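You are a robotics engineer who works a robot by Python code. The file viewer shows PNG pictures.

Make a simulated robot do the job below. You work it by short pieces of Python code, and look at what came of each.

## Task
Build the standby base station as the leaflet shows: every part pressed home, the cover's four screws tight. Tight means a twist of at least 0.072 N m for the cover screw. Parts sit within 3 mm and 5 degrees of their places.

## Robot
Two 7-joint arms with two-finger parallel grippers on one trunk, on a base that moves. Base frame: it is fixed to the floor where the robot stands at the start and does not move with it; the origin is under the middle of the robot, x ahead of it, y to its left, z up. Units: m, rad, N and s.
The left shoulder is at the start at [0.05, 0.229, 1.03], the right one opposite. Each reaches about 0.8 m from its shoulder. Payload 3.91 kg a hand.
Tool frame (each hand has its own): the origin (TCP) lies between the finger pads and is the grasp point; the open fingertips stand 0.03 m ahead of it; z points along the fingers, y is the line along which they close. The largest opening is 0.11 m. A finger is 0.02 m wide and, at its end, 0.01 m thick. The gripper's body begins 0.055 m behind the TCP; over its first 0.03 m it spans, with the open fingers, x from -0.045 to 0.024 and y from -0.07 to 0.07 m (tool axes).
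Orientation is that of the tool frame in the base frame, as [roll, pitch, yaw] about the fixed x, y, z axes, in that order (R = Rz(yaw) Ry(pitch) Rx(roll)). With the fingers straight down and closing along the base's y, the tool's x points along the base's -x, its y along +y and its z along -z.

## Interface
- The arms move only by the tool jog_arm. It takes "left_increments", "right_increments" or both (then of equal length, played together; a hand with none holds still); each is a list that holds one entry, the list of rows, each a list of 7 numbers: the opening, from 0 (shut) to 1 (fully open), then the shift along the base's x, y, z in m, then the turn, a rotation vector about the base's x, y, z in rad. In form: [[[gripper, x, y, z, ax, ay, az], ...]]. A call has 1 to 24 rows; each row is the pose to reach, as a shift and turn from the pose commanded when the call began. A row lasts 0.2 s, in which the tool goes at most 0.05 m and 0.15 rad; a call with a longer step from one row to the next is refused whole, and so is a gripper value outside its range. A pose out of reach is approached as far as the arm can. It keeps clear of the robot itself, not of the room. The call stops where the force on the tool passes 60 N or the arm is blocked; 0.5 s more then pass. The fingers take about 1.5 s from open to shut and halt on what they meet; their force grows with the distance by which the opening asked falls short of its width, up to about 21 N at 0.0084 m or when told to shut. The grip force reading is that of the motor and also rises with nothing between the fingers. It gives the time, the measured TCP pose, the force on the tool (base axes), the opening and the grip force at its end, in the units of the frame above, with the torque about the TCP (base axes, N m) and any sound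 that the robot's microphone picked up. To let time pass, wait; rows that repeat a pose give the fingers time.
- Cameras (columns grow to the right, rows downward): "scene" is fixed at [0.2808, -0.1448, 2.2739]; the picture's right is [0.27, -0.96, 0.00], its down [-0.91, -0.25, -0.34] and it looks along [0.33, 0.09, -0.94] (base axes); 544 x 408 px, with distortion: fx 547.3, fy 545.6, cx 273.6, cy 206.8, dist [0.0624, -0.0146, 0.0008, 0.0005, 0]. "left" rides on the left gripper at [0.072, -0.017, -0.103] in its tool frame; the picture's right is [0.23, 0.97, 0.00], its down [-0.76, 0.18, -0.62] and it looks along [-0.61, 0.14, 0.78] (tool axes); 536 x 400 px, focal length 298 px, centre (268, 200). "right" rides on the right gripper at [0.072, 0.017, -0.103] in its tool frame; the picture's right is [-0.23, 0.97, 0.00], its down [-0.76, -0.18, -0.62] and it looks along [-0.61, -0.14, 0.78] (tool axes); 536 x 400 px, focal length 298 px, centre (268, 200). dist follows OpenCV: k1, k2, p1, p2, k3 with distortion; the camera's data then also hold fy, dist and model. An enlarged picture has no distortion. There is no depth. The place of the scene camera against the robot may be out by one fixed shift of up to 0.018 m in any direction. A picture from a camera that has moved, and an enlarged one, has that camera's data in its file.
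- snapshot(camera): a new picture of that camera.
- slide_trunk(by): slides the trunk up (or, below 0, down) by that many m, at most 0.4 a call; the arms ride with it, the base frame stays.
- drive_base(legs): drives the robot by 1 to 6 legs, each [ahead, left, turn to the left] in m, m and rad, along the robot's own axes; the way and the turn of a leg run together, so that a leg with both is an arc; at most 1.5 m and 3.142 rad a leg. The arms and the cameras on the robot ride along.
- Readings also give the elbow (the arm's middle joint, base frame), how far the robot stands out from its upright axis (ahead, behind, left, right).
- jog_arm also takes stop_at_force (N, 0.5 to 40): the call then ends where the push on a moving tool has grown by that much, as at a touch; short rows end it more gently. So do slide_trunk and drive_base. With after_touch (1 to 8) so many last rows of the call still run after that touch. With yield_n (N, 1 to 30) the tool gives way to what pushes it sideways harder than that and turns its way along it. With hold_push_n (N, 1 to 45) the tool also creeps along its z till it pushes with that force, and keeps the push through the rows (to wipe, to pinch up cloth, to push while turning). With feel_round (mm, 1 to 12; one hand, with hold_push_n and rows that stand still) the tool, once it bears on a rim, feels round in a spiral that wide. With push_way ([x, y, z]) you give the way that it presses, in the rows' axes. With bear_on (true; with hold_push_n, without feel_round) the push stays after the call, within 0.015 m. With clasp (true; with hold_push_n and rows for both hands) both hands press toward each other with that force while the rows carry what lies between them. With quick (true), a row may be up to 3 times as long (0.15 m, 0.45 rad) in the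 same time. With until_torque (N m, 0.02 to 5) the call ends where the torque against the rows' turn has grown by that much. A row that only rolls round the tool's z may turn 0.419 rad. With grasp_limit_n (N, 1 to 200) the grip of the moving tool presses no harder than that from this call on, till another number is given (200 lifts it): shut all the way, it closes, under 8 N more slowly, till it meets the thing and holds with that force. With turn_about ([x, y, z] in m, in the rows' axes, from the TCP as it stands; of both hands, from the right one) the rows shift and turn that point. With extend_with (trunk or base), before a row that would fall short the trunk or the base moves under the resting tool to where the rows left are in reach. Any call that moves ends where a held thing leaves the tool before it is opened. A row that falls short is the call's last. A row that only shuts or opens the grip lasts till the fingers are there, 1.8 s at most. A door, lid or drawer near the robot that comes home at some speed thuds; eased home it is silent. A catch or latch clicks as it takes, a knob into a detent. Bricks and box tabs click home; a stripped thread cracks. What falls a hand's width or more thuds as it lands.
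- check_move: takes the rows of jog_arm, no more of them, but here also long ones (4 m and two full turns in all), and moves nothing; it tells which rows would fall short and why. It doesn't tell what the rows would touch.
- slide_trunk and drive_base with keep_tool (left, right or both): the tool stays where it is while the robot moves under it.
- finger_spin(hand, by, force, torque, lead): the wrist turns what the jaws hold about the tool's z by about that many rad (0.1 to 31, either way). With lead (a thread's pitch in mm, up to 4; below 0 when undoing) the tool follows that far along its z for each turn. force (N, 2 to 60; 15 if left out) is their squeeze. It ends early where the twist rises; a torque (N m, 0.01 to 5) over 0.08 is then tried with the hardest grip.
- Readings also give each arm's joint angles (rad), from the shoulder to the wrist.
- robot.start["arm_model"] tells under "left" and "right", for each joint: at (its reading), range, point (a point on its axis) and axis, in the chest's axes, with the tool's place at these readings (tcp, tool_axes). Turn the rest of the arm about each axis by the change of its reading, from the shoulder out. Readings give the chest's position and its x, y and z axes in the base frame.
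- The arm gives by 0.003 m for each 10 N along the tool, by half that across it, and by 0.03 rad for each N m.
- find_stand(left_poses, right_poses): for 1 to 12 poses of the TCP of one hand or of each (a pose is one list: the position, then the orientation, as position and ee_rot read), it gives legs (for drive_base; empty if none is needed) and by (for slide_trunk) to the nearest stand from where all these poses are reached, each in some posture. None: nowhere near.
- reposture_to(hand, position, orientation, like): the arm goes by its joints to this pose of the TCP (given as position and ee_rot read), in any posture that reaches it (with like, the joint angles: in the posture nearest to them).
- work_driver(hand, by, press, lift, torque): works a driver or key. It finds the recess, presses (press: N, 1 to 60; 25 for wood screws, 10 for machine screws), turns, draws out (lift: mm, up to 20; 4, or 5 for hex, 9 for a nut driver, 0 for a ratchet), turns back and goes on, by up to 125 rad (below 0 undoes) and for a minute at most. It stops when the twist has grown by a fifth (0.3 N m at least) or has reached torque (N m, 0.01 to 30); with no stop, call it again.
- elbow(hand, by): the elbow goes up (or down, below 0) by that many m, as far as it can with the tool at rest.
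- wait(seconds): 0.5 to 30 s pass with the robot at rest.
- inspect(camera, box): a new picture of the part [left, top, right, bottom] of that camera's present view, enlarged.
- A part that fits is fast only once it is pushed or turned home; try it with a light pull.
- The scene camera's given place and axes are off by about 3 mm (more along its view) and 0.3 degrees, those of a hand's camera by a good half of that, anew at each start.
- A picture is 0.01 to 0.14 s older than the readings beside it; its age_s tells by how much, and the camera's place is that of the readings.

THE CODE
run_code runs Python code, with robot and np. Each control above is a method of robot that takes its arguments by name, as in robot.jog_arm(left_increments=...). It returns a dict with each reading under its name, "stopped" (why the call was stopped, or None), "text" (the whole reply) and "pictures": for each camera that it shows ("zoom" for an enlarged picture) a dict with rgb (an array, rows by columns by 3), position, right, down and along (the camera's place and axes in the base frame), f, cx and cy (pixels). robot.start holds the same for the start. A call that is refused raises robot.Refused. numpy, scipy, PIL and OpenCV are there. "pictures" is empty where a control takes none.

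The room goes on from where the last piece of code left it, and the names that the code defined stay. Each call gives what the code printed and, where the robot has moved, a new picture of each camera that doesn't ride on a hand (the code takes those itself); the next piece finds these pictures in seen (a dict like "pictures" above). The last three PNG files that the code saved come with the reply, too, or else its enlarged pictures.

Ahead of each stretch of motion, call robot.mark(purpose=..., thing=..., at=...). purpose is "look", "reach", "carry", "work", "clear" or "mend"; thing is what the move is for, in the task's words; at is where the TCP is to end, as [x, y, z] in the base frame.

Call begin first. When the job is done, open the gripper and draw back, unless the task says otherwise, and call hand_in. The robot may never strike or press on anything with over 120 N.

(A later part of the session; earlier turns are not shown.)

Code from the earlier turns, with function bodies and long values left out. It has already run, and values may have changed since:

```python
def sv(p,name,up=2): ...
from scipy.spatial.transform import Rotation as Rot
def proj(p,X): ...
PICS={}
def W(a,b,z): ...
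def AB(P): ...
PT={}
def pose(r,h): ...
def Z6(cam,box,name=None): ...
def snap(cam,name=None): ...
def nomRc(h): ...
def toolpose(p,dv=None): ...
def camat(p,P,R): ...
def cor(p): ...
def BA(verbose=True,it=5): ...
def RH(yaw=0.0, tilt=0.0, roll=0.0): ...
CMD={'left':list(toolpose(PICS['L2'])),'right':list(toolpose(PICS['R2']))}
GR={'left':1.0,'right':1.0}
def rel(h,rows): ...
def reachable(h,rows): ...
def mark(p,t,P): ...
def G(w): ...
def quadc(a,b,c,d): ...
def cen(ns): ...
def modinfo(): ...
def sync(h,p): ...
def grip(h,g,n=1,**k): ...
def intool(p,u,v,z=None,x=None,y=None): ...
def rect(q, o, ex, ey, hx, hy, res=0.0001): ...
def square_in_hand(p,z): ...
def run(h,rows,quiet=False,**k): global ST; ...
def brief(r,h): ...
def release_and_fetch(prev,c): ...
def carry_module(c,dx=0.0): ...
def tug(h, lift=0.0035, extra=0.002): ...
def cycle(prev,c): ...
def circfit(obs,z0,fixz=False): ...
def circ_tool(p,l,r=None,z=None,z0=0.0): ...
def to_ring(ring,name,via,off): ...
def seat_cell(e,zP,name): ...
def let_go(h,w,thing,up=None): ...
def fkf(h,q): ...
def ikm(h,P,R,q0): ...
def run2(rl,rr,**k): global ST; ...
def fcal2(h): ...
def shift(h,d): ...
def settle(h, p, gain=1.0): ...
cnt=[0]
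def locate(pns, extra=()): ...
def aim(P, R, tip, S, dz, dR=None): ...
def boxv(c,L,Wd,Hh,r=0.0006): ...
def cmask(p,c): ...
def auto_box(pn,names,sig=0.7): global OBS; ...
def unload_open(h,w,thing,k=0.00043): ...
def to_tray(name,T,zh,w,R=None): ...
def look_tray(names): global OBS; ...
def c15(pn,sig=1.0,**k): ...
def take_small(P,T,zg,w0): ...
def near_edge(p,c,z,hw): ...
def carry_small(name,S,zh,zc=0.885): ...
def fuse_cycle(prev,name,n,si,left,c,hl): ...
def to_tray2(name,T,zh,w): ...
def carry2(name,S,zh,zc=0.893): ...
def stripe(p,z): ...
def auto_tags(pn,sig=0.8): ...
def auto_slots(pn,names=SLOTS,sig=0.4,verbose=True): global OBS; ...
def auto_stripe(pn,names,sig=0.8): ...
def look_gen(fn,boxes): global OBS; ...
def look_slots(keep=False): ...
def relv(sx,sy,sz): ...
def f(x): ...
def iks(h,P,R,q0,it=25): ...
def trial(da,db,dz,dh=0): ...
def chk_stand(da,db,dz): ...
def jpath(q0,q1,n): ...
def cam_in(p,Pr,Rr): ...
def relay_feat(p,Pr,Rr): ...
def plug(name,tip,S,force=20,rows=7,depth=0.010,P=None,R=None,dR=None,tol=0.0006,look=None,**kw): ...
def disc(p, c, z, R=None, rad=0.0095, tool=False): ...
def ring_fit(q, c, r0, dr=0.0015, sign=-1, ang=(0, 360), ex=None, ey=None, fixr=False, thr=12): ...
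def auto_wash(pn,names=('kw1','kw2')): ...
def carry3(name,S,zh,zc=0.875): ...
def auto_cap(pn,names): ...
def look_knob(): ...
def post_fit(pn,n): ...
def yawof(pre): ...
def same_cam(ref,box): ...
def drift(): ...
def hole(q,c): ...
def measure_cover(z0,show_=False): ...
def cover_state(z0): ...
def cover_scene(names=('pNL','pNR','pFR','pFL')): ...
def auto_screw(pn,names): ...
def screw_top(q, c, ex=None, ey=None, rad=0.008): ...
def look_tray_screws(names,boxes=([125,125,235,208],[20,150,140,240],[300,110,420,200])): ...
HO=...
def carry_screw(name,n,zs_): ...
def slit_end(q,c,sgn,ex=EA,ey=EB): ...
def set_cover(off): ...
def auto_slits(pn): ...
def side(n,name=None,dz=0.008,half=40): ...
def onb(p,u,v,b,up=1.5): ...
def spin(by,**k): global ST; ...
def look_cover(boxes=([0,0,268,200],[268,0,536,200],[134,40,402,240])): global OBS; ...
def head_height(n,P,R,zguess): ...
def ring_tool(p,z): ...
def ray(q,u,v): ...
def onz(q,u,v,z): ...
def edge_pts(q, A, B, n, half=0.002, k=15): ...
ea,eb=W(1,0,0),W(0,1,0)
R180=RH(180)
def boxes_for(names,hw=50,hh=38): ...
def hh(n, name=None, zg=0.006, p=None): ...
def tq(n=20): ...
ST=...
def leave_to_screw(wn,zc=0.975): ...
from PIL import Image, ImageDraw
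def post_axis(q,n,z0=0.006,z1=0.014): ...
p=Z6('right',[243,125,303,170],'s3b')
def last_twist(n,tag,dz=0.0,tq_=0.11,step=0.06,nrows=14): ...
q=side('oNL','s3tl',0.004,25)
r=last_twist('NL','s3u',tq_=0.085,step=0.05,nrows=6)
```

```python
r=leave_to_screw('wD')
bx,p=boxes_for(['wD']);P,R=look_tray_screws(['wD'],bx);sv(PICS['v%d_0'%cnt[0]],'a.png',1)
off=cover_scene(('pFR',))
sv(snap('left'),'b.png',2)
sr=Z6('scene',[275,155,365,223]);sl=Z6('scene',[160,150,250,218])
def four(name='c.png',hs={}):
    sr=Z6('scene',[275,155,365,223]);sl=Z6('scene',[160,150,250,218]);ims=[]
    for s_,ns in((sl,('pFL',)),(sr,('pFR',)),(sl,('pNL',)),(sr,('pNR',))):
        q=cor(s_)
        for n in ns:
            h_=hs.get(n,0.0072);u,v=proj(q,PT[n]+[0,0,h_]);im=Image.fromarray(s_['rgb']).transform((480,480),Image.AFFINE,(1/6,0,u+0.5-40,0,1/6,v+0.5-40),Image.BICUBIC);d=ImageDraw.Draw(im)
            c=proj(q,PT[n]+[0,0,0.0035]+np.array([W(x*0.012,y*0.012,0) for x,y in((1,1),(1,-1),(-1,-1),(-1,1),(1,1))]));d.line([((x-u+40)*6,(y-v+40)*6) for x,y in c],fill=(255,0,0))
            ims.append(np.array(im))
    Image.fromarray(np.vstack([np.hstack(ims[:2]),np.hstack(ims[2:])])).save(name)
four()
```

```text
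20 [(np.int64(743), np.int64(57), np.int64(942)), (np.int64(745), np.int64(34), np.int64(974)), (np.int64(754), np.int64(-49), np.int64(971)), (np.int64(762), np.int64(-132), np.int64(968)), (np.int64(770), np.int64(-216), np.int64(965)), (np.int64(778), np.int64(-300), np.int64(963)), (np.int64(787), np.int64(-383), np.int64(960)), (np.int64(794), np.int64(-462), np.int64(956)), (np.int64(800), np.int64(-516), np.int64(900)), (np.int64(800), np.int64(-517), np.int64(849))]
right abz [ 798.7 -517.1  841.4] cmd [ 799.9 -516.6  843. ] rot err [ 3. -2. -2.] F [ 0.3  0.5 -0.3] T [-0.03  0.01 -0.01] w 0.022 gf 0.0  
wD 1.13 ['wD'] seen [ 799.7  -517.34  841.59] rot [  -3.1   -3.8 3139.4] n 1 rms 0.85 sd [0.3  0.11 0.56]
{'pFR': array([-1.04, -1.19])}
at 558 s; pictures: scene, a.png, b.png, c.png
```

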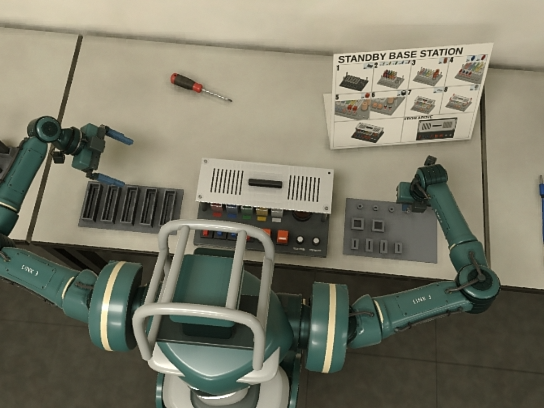

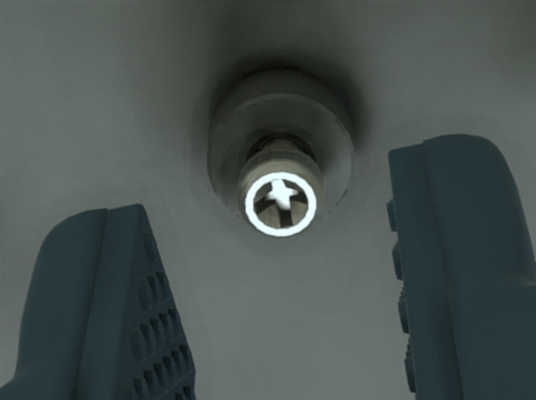

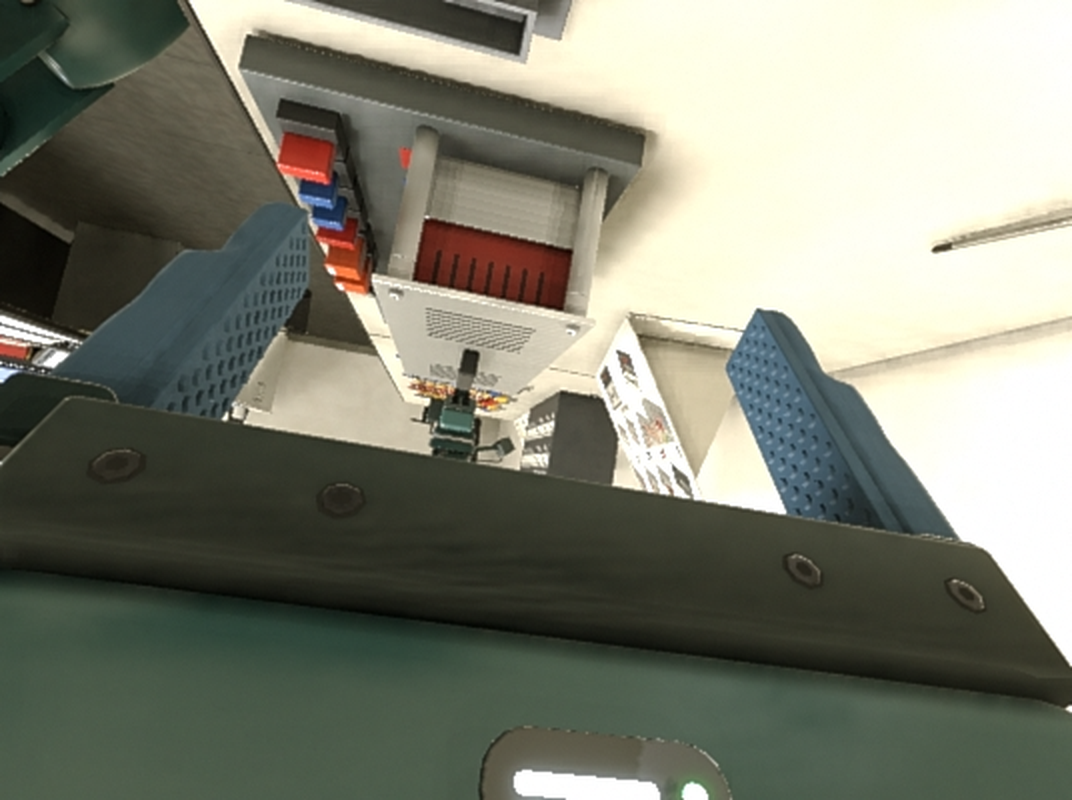

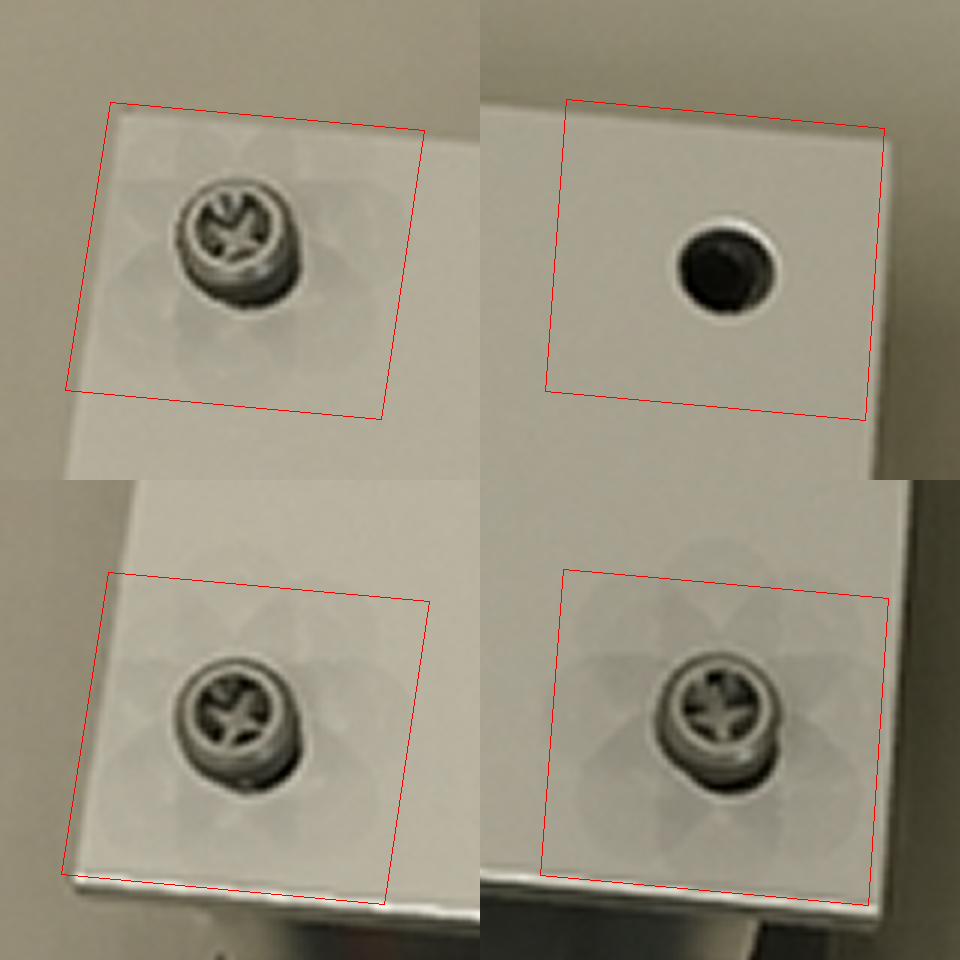

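```python
r,zg,Rg=take_small(P,AB(PT['wD']),0.8237,0.016)
p=Z6('right',[223,100,313,188],'gD');sv(p,'a.png',1);zs_=zg-PT['wD'][2];print(zs_)
assert 0.007<r['right_gripper_width']<0.0095
HO['pFR']=PT['oFR']+W(0.0008,0.0008,0)
r=carry_screw('cover screw','pFR',zs_)
P,R=look_cover()
p=Z6('right',[223,100,313,188],'hD');sv(p,'b.png',1)
q=side('oFR','hDl',0.006,20);sv(q,'c.png',1)
tip=[0,0,zs_+0.0176];S=AB(HO['pFR']);d=aim(P,R,tip,S,0);print(np.round(AB(d)*1000,2))
```

```text
move [  0.2   0.8 -17.9]
right abz [ 799.8 -514.2  824.3] cmd [ 800.1 -515.8  825.1] rot err [ 3. -2. -2.] F [-0.1 -0.6  0.3] T [-0.02  0.02 -0.02] w 0.008 gf 21.0  
grasp [ 800.9 -516.   824.5] z used 824.1
0.025469915180177716
right abz [ 845.9 -277.   949.3] cmd [ 846.  -279.   950.5] rot err [-3. -2. -2.] F [ 0.6  0.4 -0.1] T [-0.   -0.02 -0.03] w 0.008 gf 20.4  
seen [ 847.15 -278.06  949.05] rot [  -3.3    2.2 3138.9] n 7 rms 0.83 sd [0.33 0.2  0.46]
[-1.22 -0.84 -3.63]
at 562 s; pictures: scene, a.png, b.png, c.png
```

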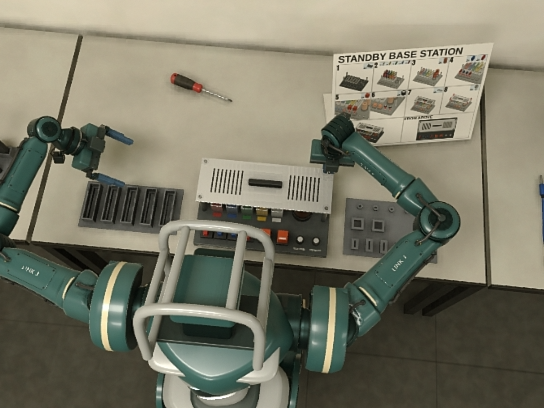

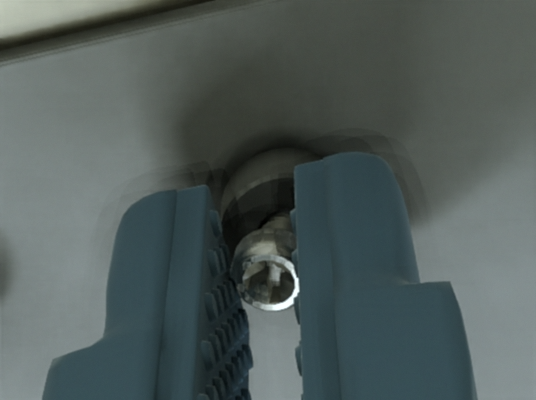

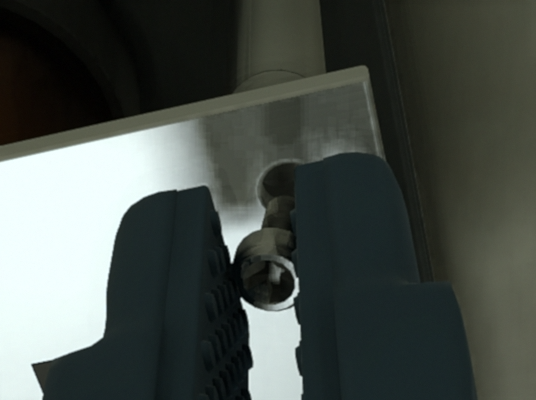

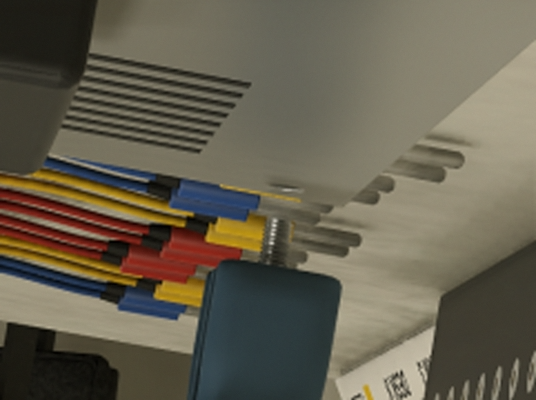

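```python
C0=CMD['right'][0];tg=C0+W(0.0012,-0.0018,-0.0108);mark('work','cover screw',tg-[0,0,0.003])
rows=[(0.0,C0+W(*d_),CMD['right'][1]) for d_ in((0.0007,-0.0002,-0.001),(0.0012,-0.0004,-0.003),(0.0012,-0.0004,-0.0055),(0.0012,-0.0005,-0.008),(0.0012,-0.0012,-0.0098),(0.0012,-0.0018,-0.0108))]
r=run('right',rows,stop_at_force=6)
p=Z6('right',[223,100,313,188],'iD0');sv(p,'a.png',1)
if not r['stopped']:
    r=run('right',[(0.0,CMD['right'][0],CMD['right'][1])]*8,hold_push_n=3.5);print(r.get('right_mean force'))
p=Z6('right',[223,100,313,188],'iD');sv(p,'b.png',1)
q=side('oFR','iDl',0.006,20);sv(q,'c.png',1)
print('tips over cover',(toolpose(p)[0][2]-0.93235)*1000)
```

```text
right abz [ 845.4 -279.2  938.6] cmd [ 847.2 -280.8  939.7] rot err [-1. -2. -2.] F [-0.1  1.6  1.6] T [0.05 0.04 0.02] w 0.008 gf 20.7  
right abz [ 845.4 -279.7  938.5] cmd [ 847.2 -280.8  937.3] rot err [-1. -4. -3.] F [-0.8  1.9  4. ] T [ 0.03 -0.05  0.  ] w 0.008 gf 20.9  
[-0.35, 0.74, 3.43]
tips over cover 6.632509837411704
at 566 s; pictures: scene, a.png, b.png, c.png
```

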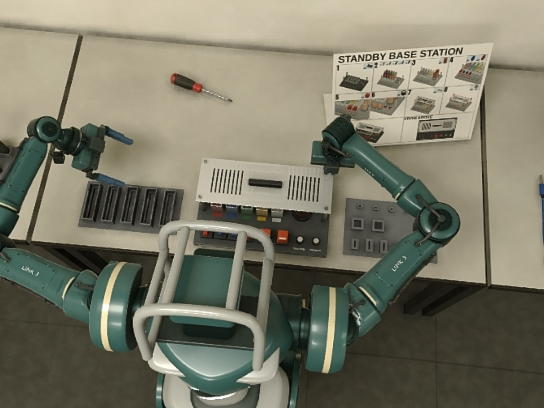

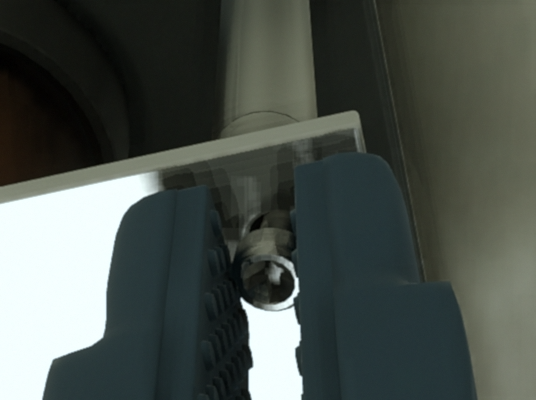

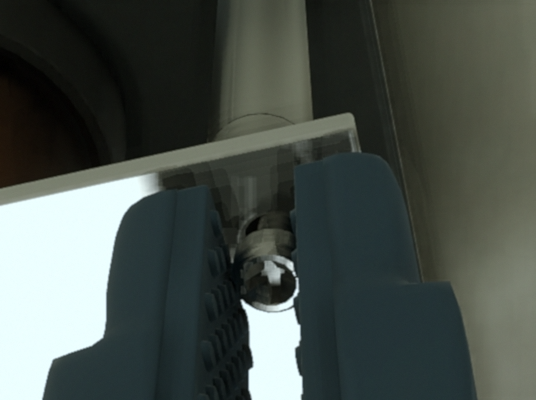

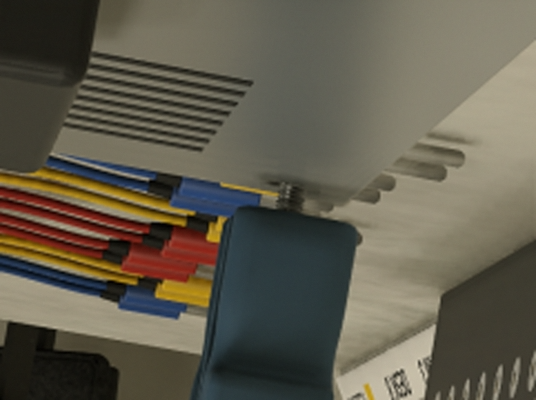

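```python
C0,R0=CMD['right'];tg=C0+W(-0.0008,0.0007,-0.0012);mark('mend','cover screw',tg)
r=run('right',[(G(0.015),C0,R0),(G(0.015),tg,R0)])
p=Z6('right',[243,125,303,170],'iD2');sv(p,'a.png',1)
for z in(0.025,0.027,0.029): print(z,ring_tool(p,z))
q=side('oFR','iDl2',0.006,20);sv(q,'c.png',1)
p=hh('FR','iD3',zg=0.007);sv(p,'b.png',1)
```

```text
right abz [ 845.8 -278.8  936.7] cmd [ 846.4 -280.1  936.1] rot err [-1. -2. -3.] F [-0.5 -0.3  0.3] T [0.02 0.05 0.02] w 0.0149 gf 0.1  
0.025 [([4.45, 1.29, 25.0], np.float64(2.842), np.float64(0.52)), None]
0.027 [([5.11, -2.72, 27.0], np.float64(2.925), np.float64(0.22)), ([5.0, -2.67, 27.0], np.float64(3.751), np.float64(0.31))]
0.029 [([5.23, -1.74, 29.0], np.float64(3.039), np.float64(0.37)), ([4.71, -1.59, 29.0], np.float64(3.773), np.float64(0.24))]
FR score -0.03 slope [-0.54  0.12] edge 858.60 +- 0.01 head top by edge -1.38 by axis -2.42 tips 4.42
at 567 s; pictures: scene, a.png, c.png, b.png
```

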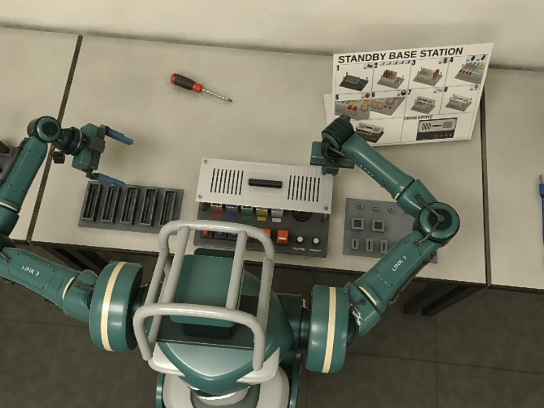

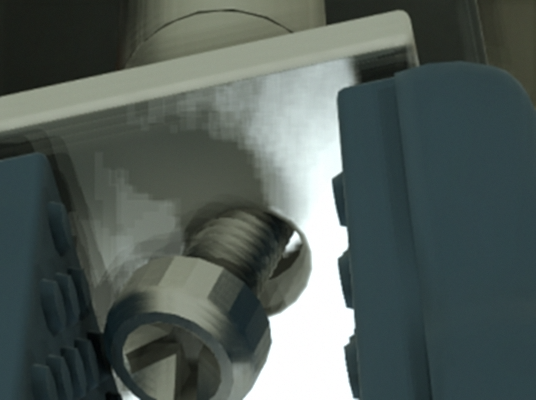

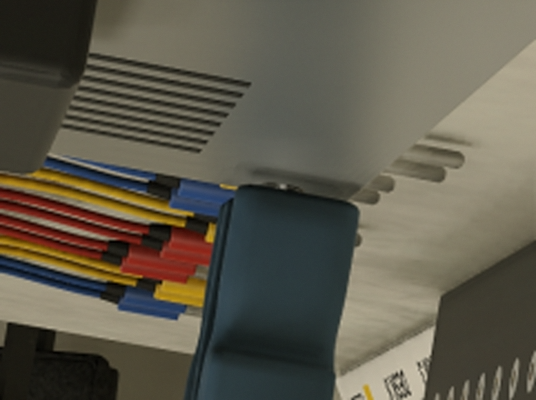

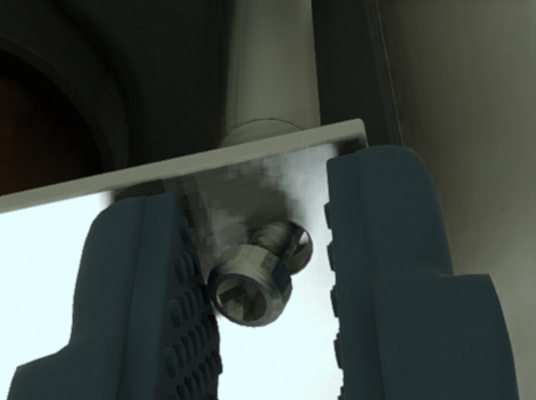

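```python
p=Z6('right',[238,118,318,178],'iD4');sv(p,'a.png',2)
P,R=toolpose(p);print(np.round(AB(P)*1000,2),np.round(AB(Rot.from_matrix(R@R180.T).as_rotvec())*1000,1),p['f'])
q=camat(p,P,R);n_,cs,sds=post_axis(q,'pFR',0.010,0.035);print(np.round(AB(n_),2),cs*1000,sds*1000)
im=Image.fromarray(p['rgb']).resize((1072,800),Image.BICUBIC);d_=ImageDraw.Draw(im)
def circ(q,C,r_,col,ex=ea,ey=eb):
    c=proj(q,np.array([C+r_*(ex*np.cos(t)+ey*np.sin(t)) for t in np.linspace(0,6.3,50)]));d_.line([(x*2+0.5,y*2+0.5) for x,y in c],fill=col)
circ(q,PT['oFR'],0.0033,(255,0,0));circ(q,PT['pFR'],0.0027,(0,255,0));circ(q,PT['pFR']-[0,0,0.014],0.007,(0,255,0))
c=proj(q,PT['oFR']+np.array([W(0.0115,0.02,0),W(0.0115,-0.0115,0),W(-0.01,-0.0115,0)]));d_.line([(x*2+0.5,y*2+0.5) for x,y in c],fill=(255,0,0))
im.save('b.png')
```

```text
[ 846.86 -280.34  936.77] [-1.1 -2.8 -3.8] 1986.5
[-0.24 -0.97  0.  ] [-5.5113  8.3802] [1.4708 0.9463]
at 567 s; pictures: a.png, b.png
```

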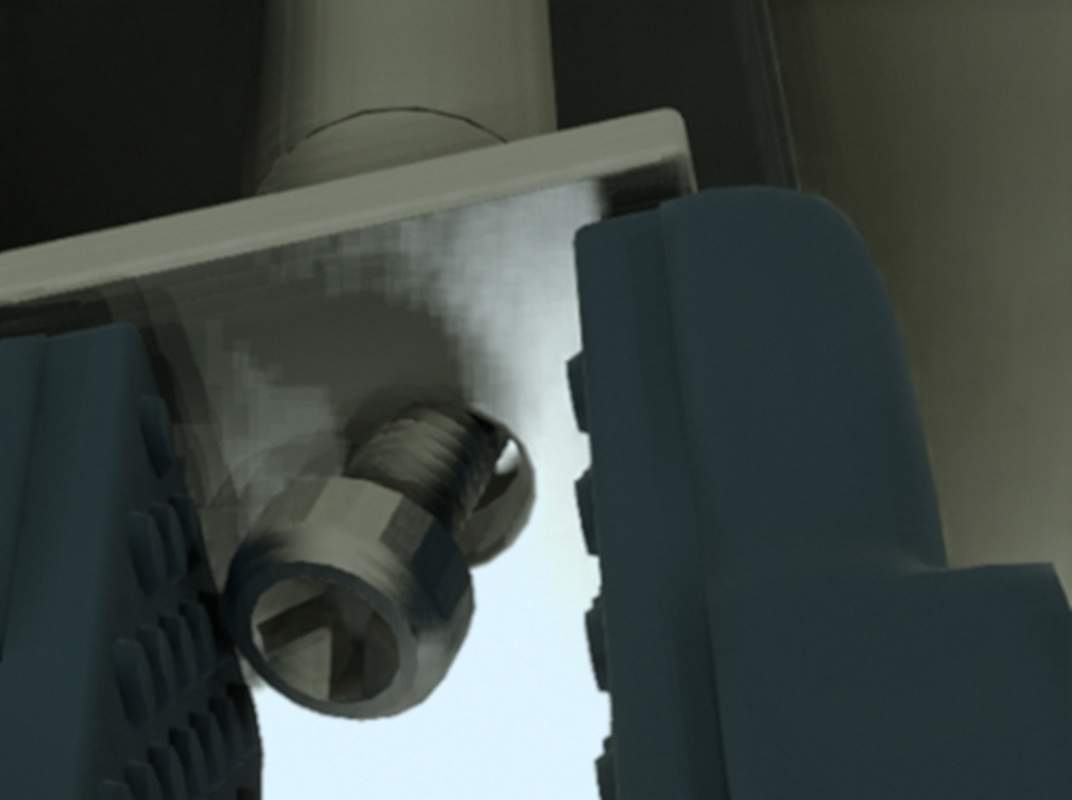

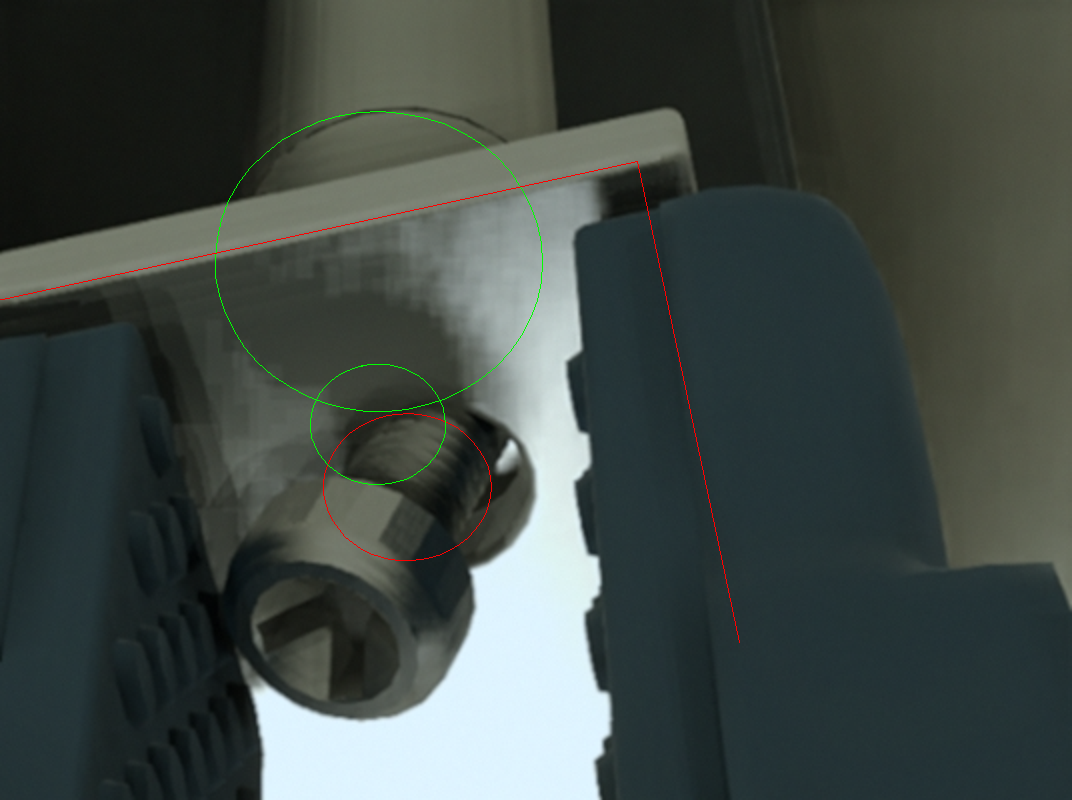

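```python
C0,R0=CMD['right'];mark('mend','cover screw',C0)
r=run('right',[(0.0,C0,R0)],grasp_limit_n=7)
p=Z6('right',[238,118,318,178],'iD5');sv(p,'a.png',2)
q=side('oFR','iDl5',0.006,20);sv(q,'b.png',1)
```

```text
right abz [ 846.1 -278.7  936.3] cmd [ 846.4 -280.1  936.1] rot err [-1. -2. -3.] F [-0.4  0.6 -0.6] T [ 0.01 -0.01 -0.01] w 0.0085 gf 12.6
at 568 s; pictures: scene, a.png, b.png
```

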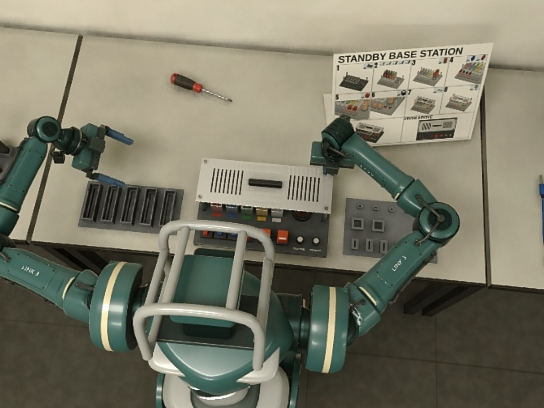

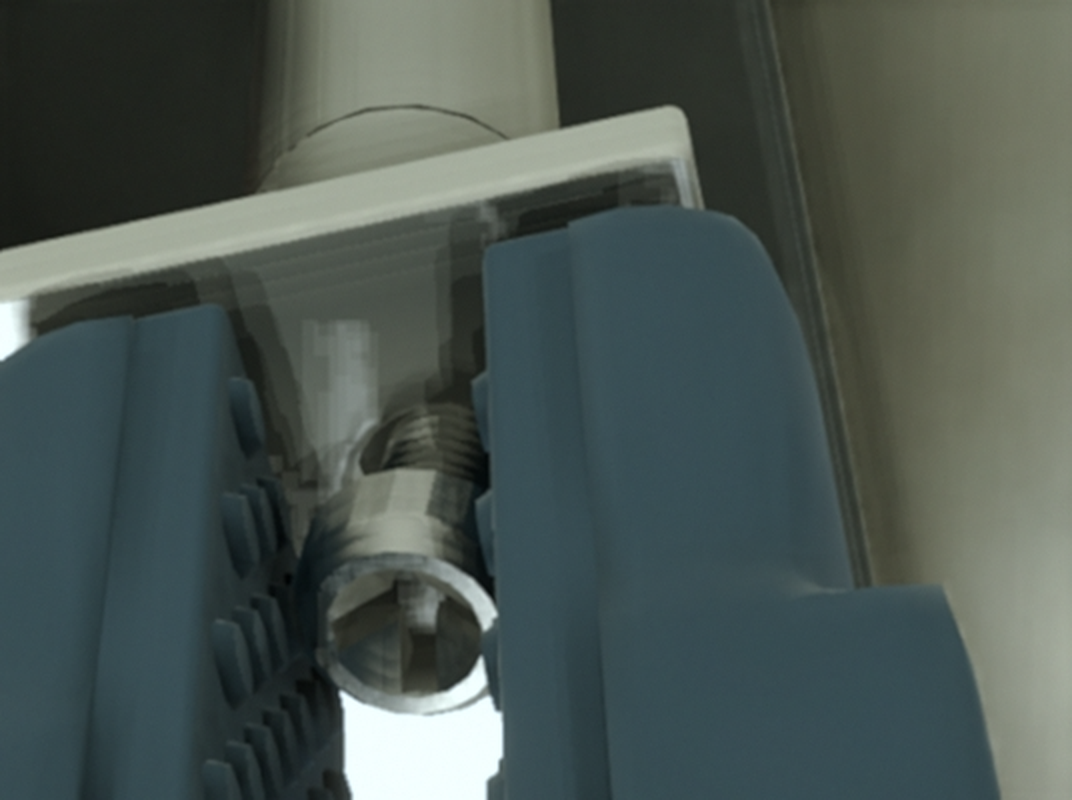

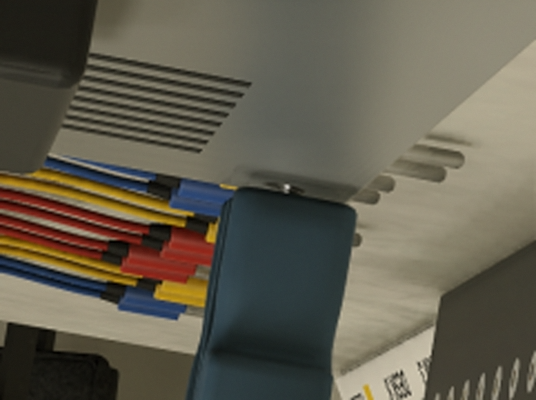

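```python
C0,R0=CMD['right'];tg=C0+W(0.0008,0.0024,0.0005);mark('mend','cover screw',tg)
r=run('right',[(0.0,C0+W(0.0004,0.0012,0.0005),R0),(0.0,tg,R0),(0.0,tg,R0)],stop_at_force=8)
p=Z6('right',[238,118,318,178],'iD6');sv(p,'a.png',2)
q=side('oFR','iDl6',0.004,16);sv(q,'b.png',1)
```

```text
right abz [ 846.2 -277.2  937.6] cmd [ 847.2 -277.7  936.6] rot err [-3.  0. -2.] F [-0.9 -0.6 -0.3] T [0.   0.06 0.03] w 0.0085 gf 13.2
at 569 s; pictures: scene, a.png, b.png
```

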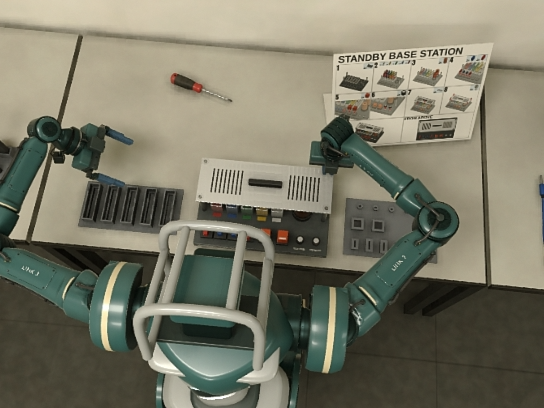

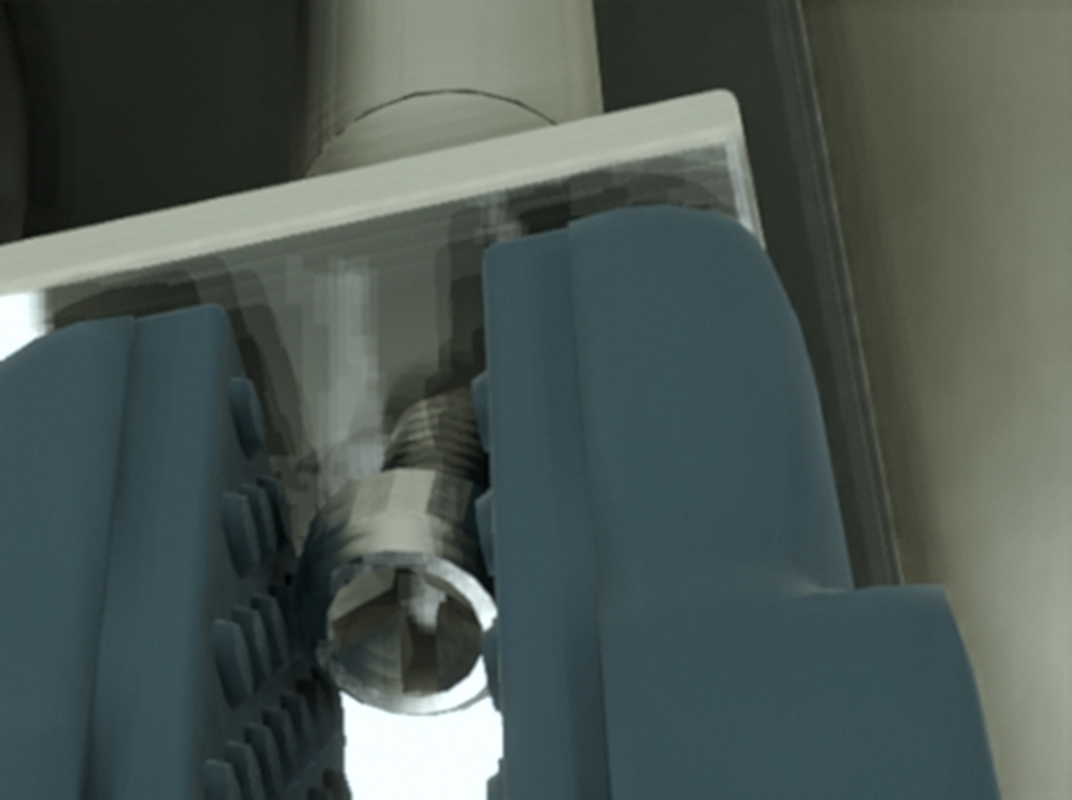

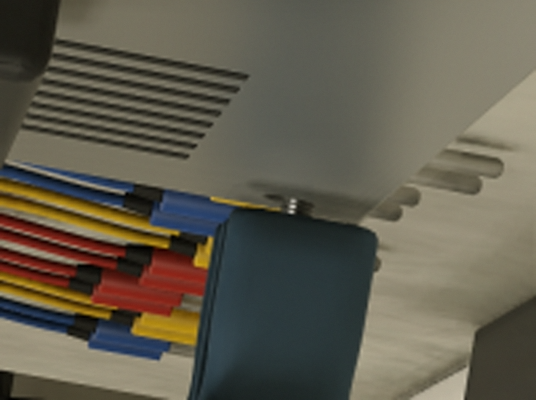

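```python
C0,R0=CMD['right'];tg=C0+W(0,-0.002,-0.0015);mark('mend','cover screw',tg)
r=run('right',[(0.0,C0+W(0,0,-0.0012),R0),(0.0,C0+W(0,-0.0002,-0.0016),R0),(0.0,C0+W(0,-0.001,-0.0016),R0),(0.0,tg,R0),(0.0,tg,R0)],stop_at_force=8);print(r.get('right_mean force'))
p=Z6('right',[238,118,318,178],'iD7');sv(p,'a.png',2)
q=side('oFR','iDl7',0.004,16);sv(q,'b.png',1)
```

```text
right abz [ 846.5 -278.4  934.5] cmd [ 847.2 -279.7  935.1] rot err [-1. -2. -3.] F [-0.8  0.8 -0.2] T [ 0.01 -0.02  0.04] w 0.0085 gf 13.1  
None
at 570 s; pictures: scene, a.png, b.png
```

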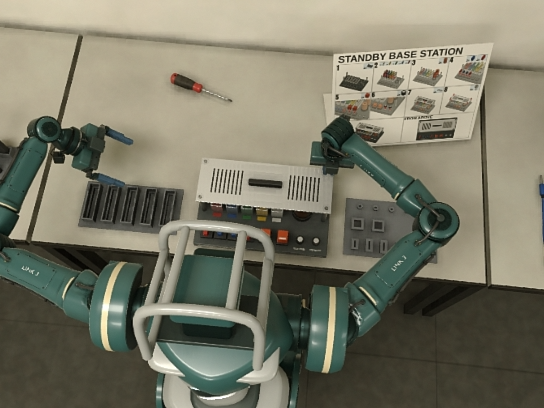

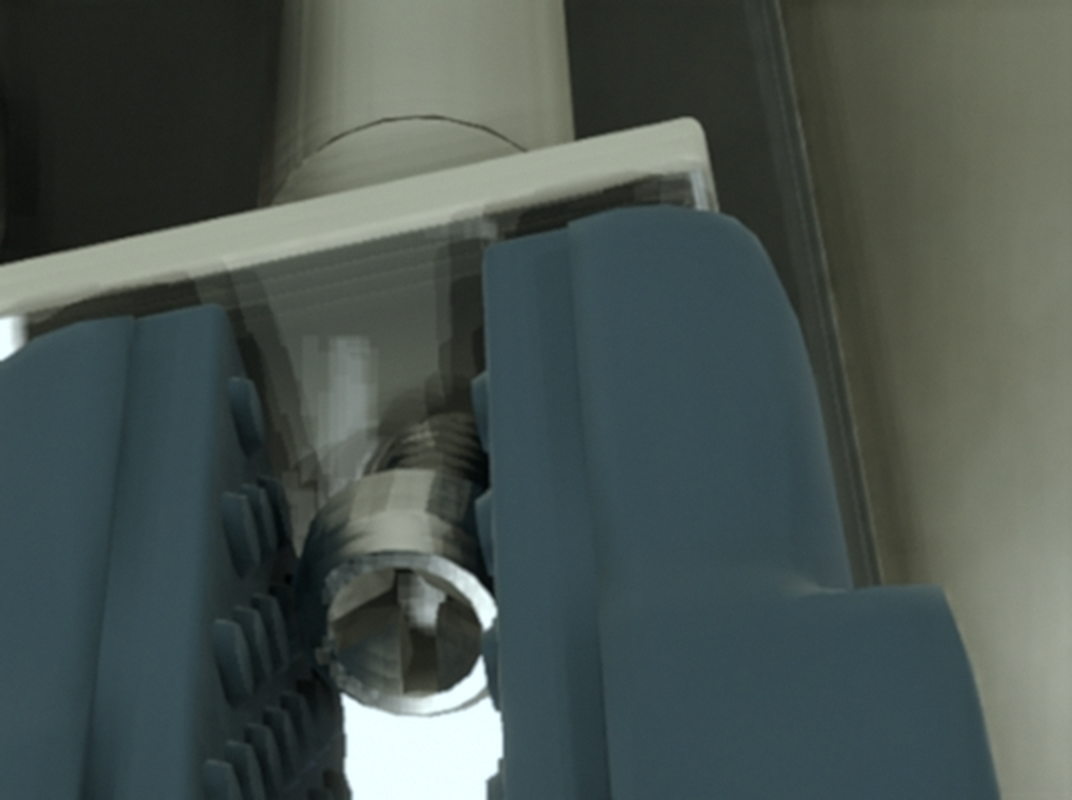

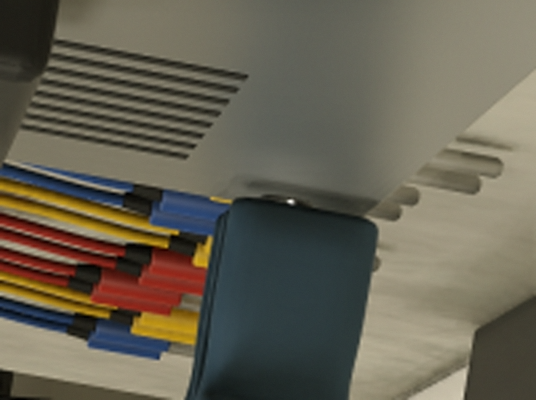

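```python
C0,R0=CMD['right'];tg=C0+W(0,-0.0026,0.0001);mark('mend','cover screw',tg)
r=run('right',[(0.0,C0+W(0,-0.0009,0.0001),R0),(0.0,C0+W(0,-0.0018,0.0001),R0),(0.0,tg,R0),(0.0,tg,R0),(0.0,tg,R0)],stop_at_force=7);print(r.get('right_mean force'))
p=Z6('right',[238,118,318,178],'iD8');sv(p,'a.png',2)
```

```text
right abz [ 845.9 -281.   936.5] cmd [ 847.2 -282.3  935.2] rot err [ 1. -3. -3.] F [0.5 2.4 0.9] T [ 0.05 -0.03  0.01] w 0.0085 gf 13.0  
[0.4, 2.4, 0.01]
at 572 s; pictures: scene, a.png
```

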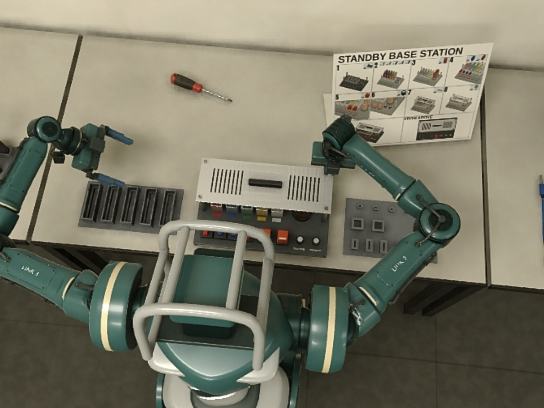

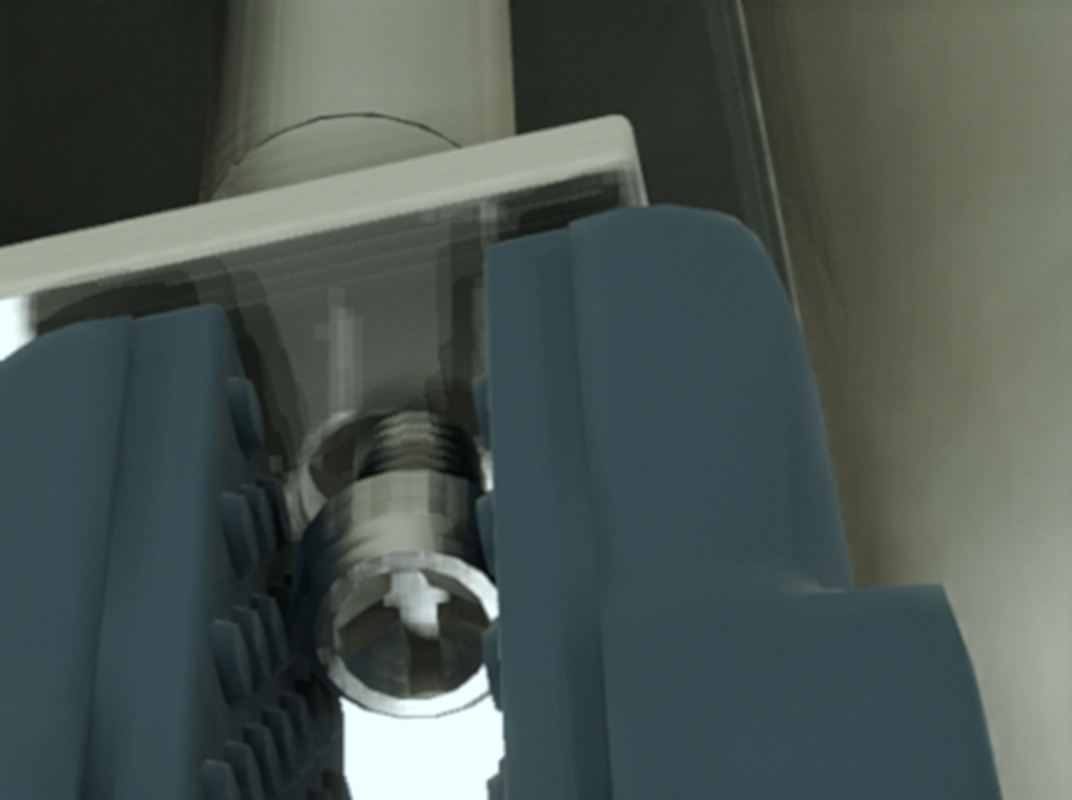

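```python
C0,R0=CMD['right'];tg=C0+W(0.0002,0.0024,-0.0004);mark('mend','cover screw',tg)
r=run('right',[(0.0,C0+W(0.0001,0.0012,0.0),R0),(0.0,C0+W(0.0002,0.0024,0.0),R0),(0.0,tg,R0),(0.0,tg,R0),(0.0,tg,R0)],stop_at_force=7);print(r.get('right_mean force'))
p=Z6('right',[238,118,318,178],'iD9');sv(p,'a.png',2)
q=side('oFR','iDl9',0.004,16);sv(q,'b.png',1)
```

```text
right abz [ 845.6 -278.9  935.2] cmd [ 847.4 -279.9  934.8] rot err [ 1. -0. -4.] F [-1.7 -0.1  1.2] T [ 0.02  0.08 -0.03] w 0.0085 gf 12.8  
[-1.42, -0.1, 1.18]
at 573 s; pictures: scene, a.png, b.png
```

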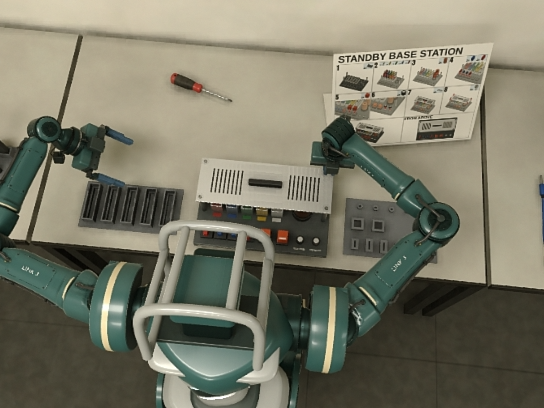

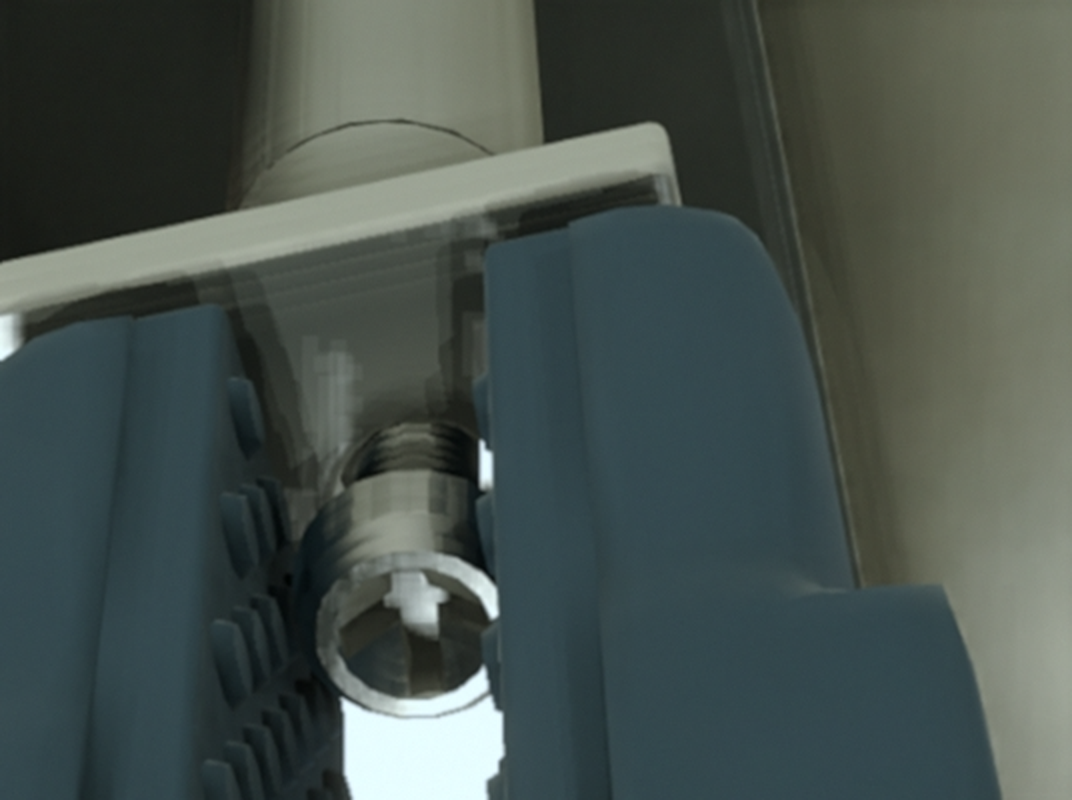

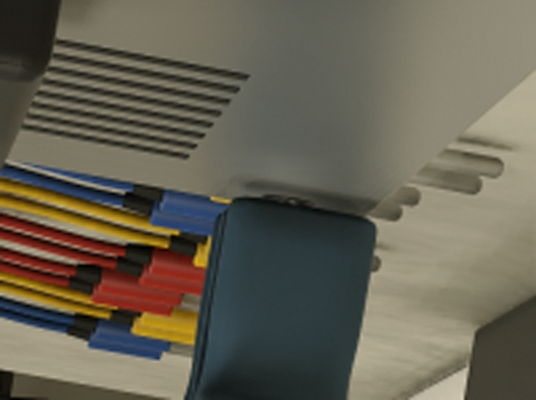

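```python
C0,R0=CMD['right'];tg=C0+W(-0.0005,0.0011,0.0002);mark('mend','cover screw',tg)
r=run('right',[(0.0,C0+W(-0.0003,0.0006,0.0001),R0),(0.0,tg,R0),(0.0,tg,R0),(0.0,tg,R0)],stop_at_force=7);print(r.get('right_mean force'))
p=Z6('right',[238,118,318,178],'iD10');sv(p,'a.png',2)
```

```text
right abz [ 847.1 -279.2  935.6] cmd [ 846.9 -278.8  935. ] rot err [ 1. -2. -4.] F [-0.7 -0.2 -0.8] T [ 0.04 -0.01  0.02] w 0.0085 gf 13.2  
[-0.28, 0.02, 0.24]
at 574 s; pictures: scene, a.png
```

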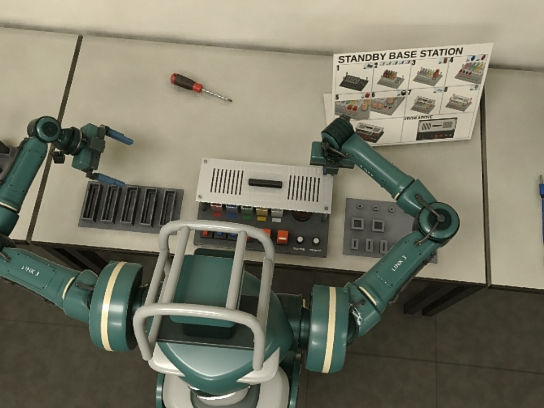

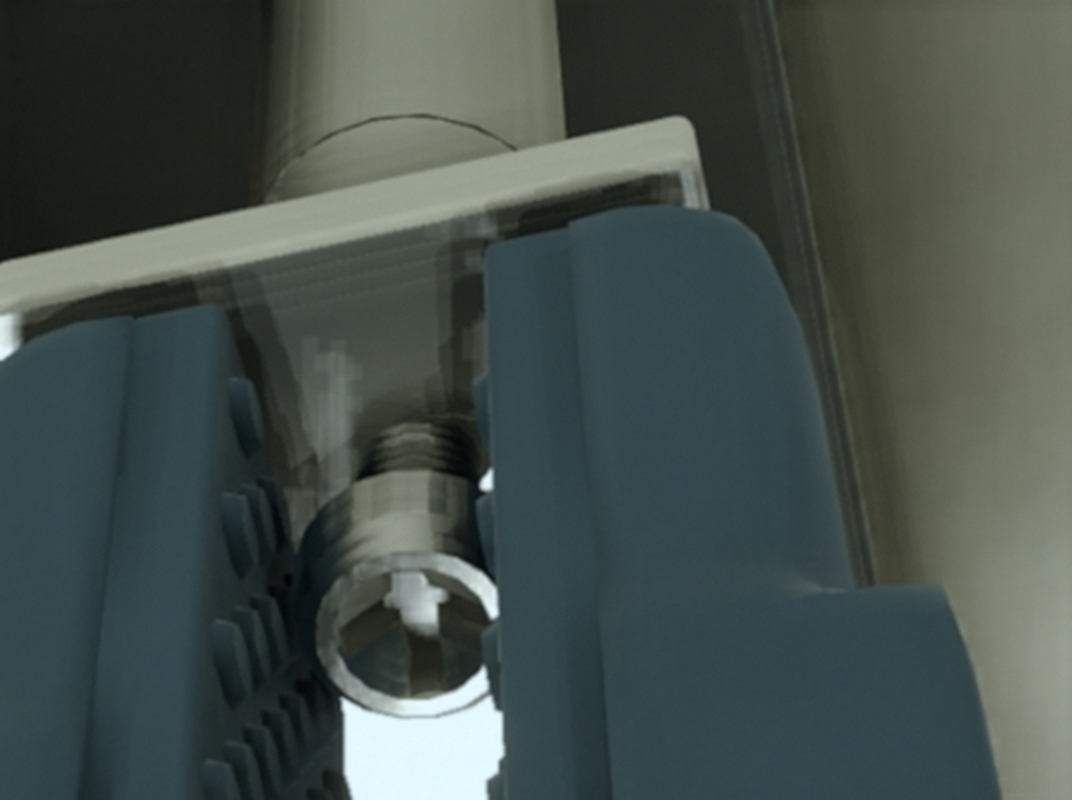

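```python
C0,R0=CMD['right'];mark('mend','cover screw',C0)
r=run('right',[(G(0.0118),C0,R0)],grasp_limit_n=200)
p=Z6('right',[238,118,318,178],'iD11');sv(p,'a.png',2)
for z in(0.023,0.025,0.027): print(z,ring_tool(p,z))
```

```text
right abz [ 846.9 -279.5  934.2] cmd [ 846.9 -278.8  935. ] rot err [ 1. -2. -4.] F [0.3 0.6 0.1] T [-0.01  0.02  0.01] w 0.0112 gf 0.0  
0.023 [([0.37, 0.2, 23.0], np.float64(2.811), np.float64(0.98)), ([0.38, 0.2, 23.0], np.float64(3.603), np.float64(1.0))]
0.025 [([-0.8, -0.07, 25.0], np.float64(2.852), np.float64(0.97)), ([-0.81, -0.06, 25.0], np.float64(3.661), np.float64(1.0))]
0.027 [([-1.99, -0.33, 27.0], np.float64(2.902), np.float64(0.96)), ([-1.99, -0.32, 27.0], np.float64(3.719), np.float64(1.0))]
at 574 s; pictures: scene, a.png
```

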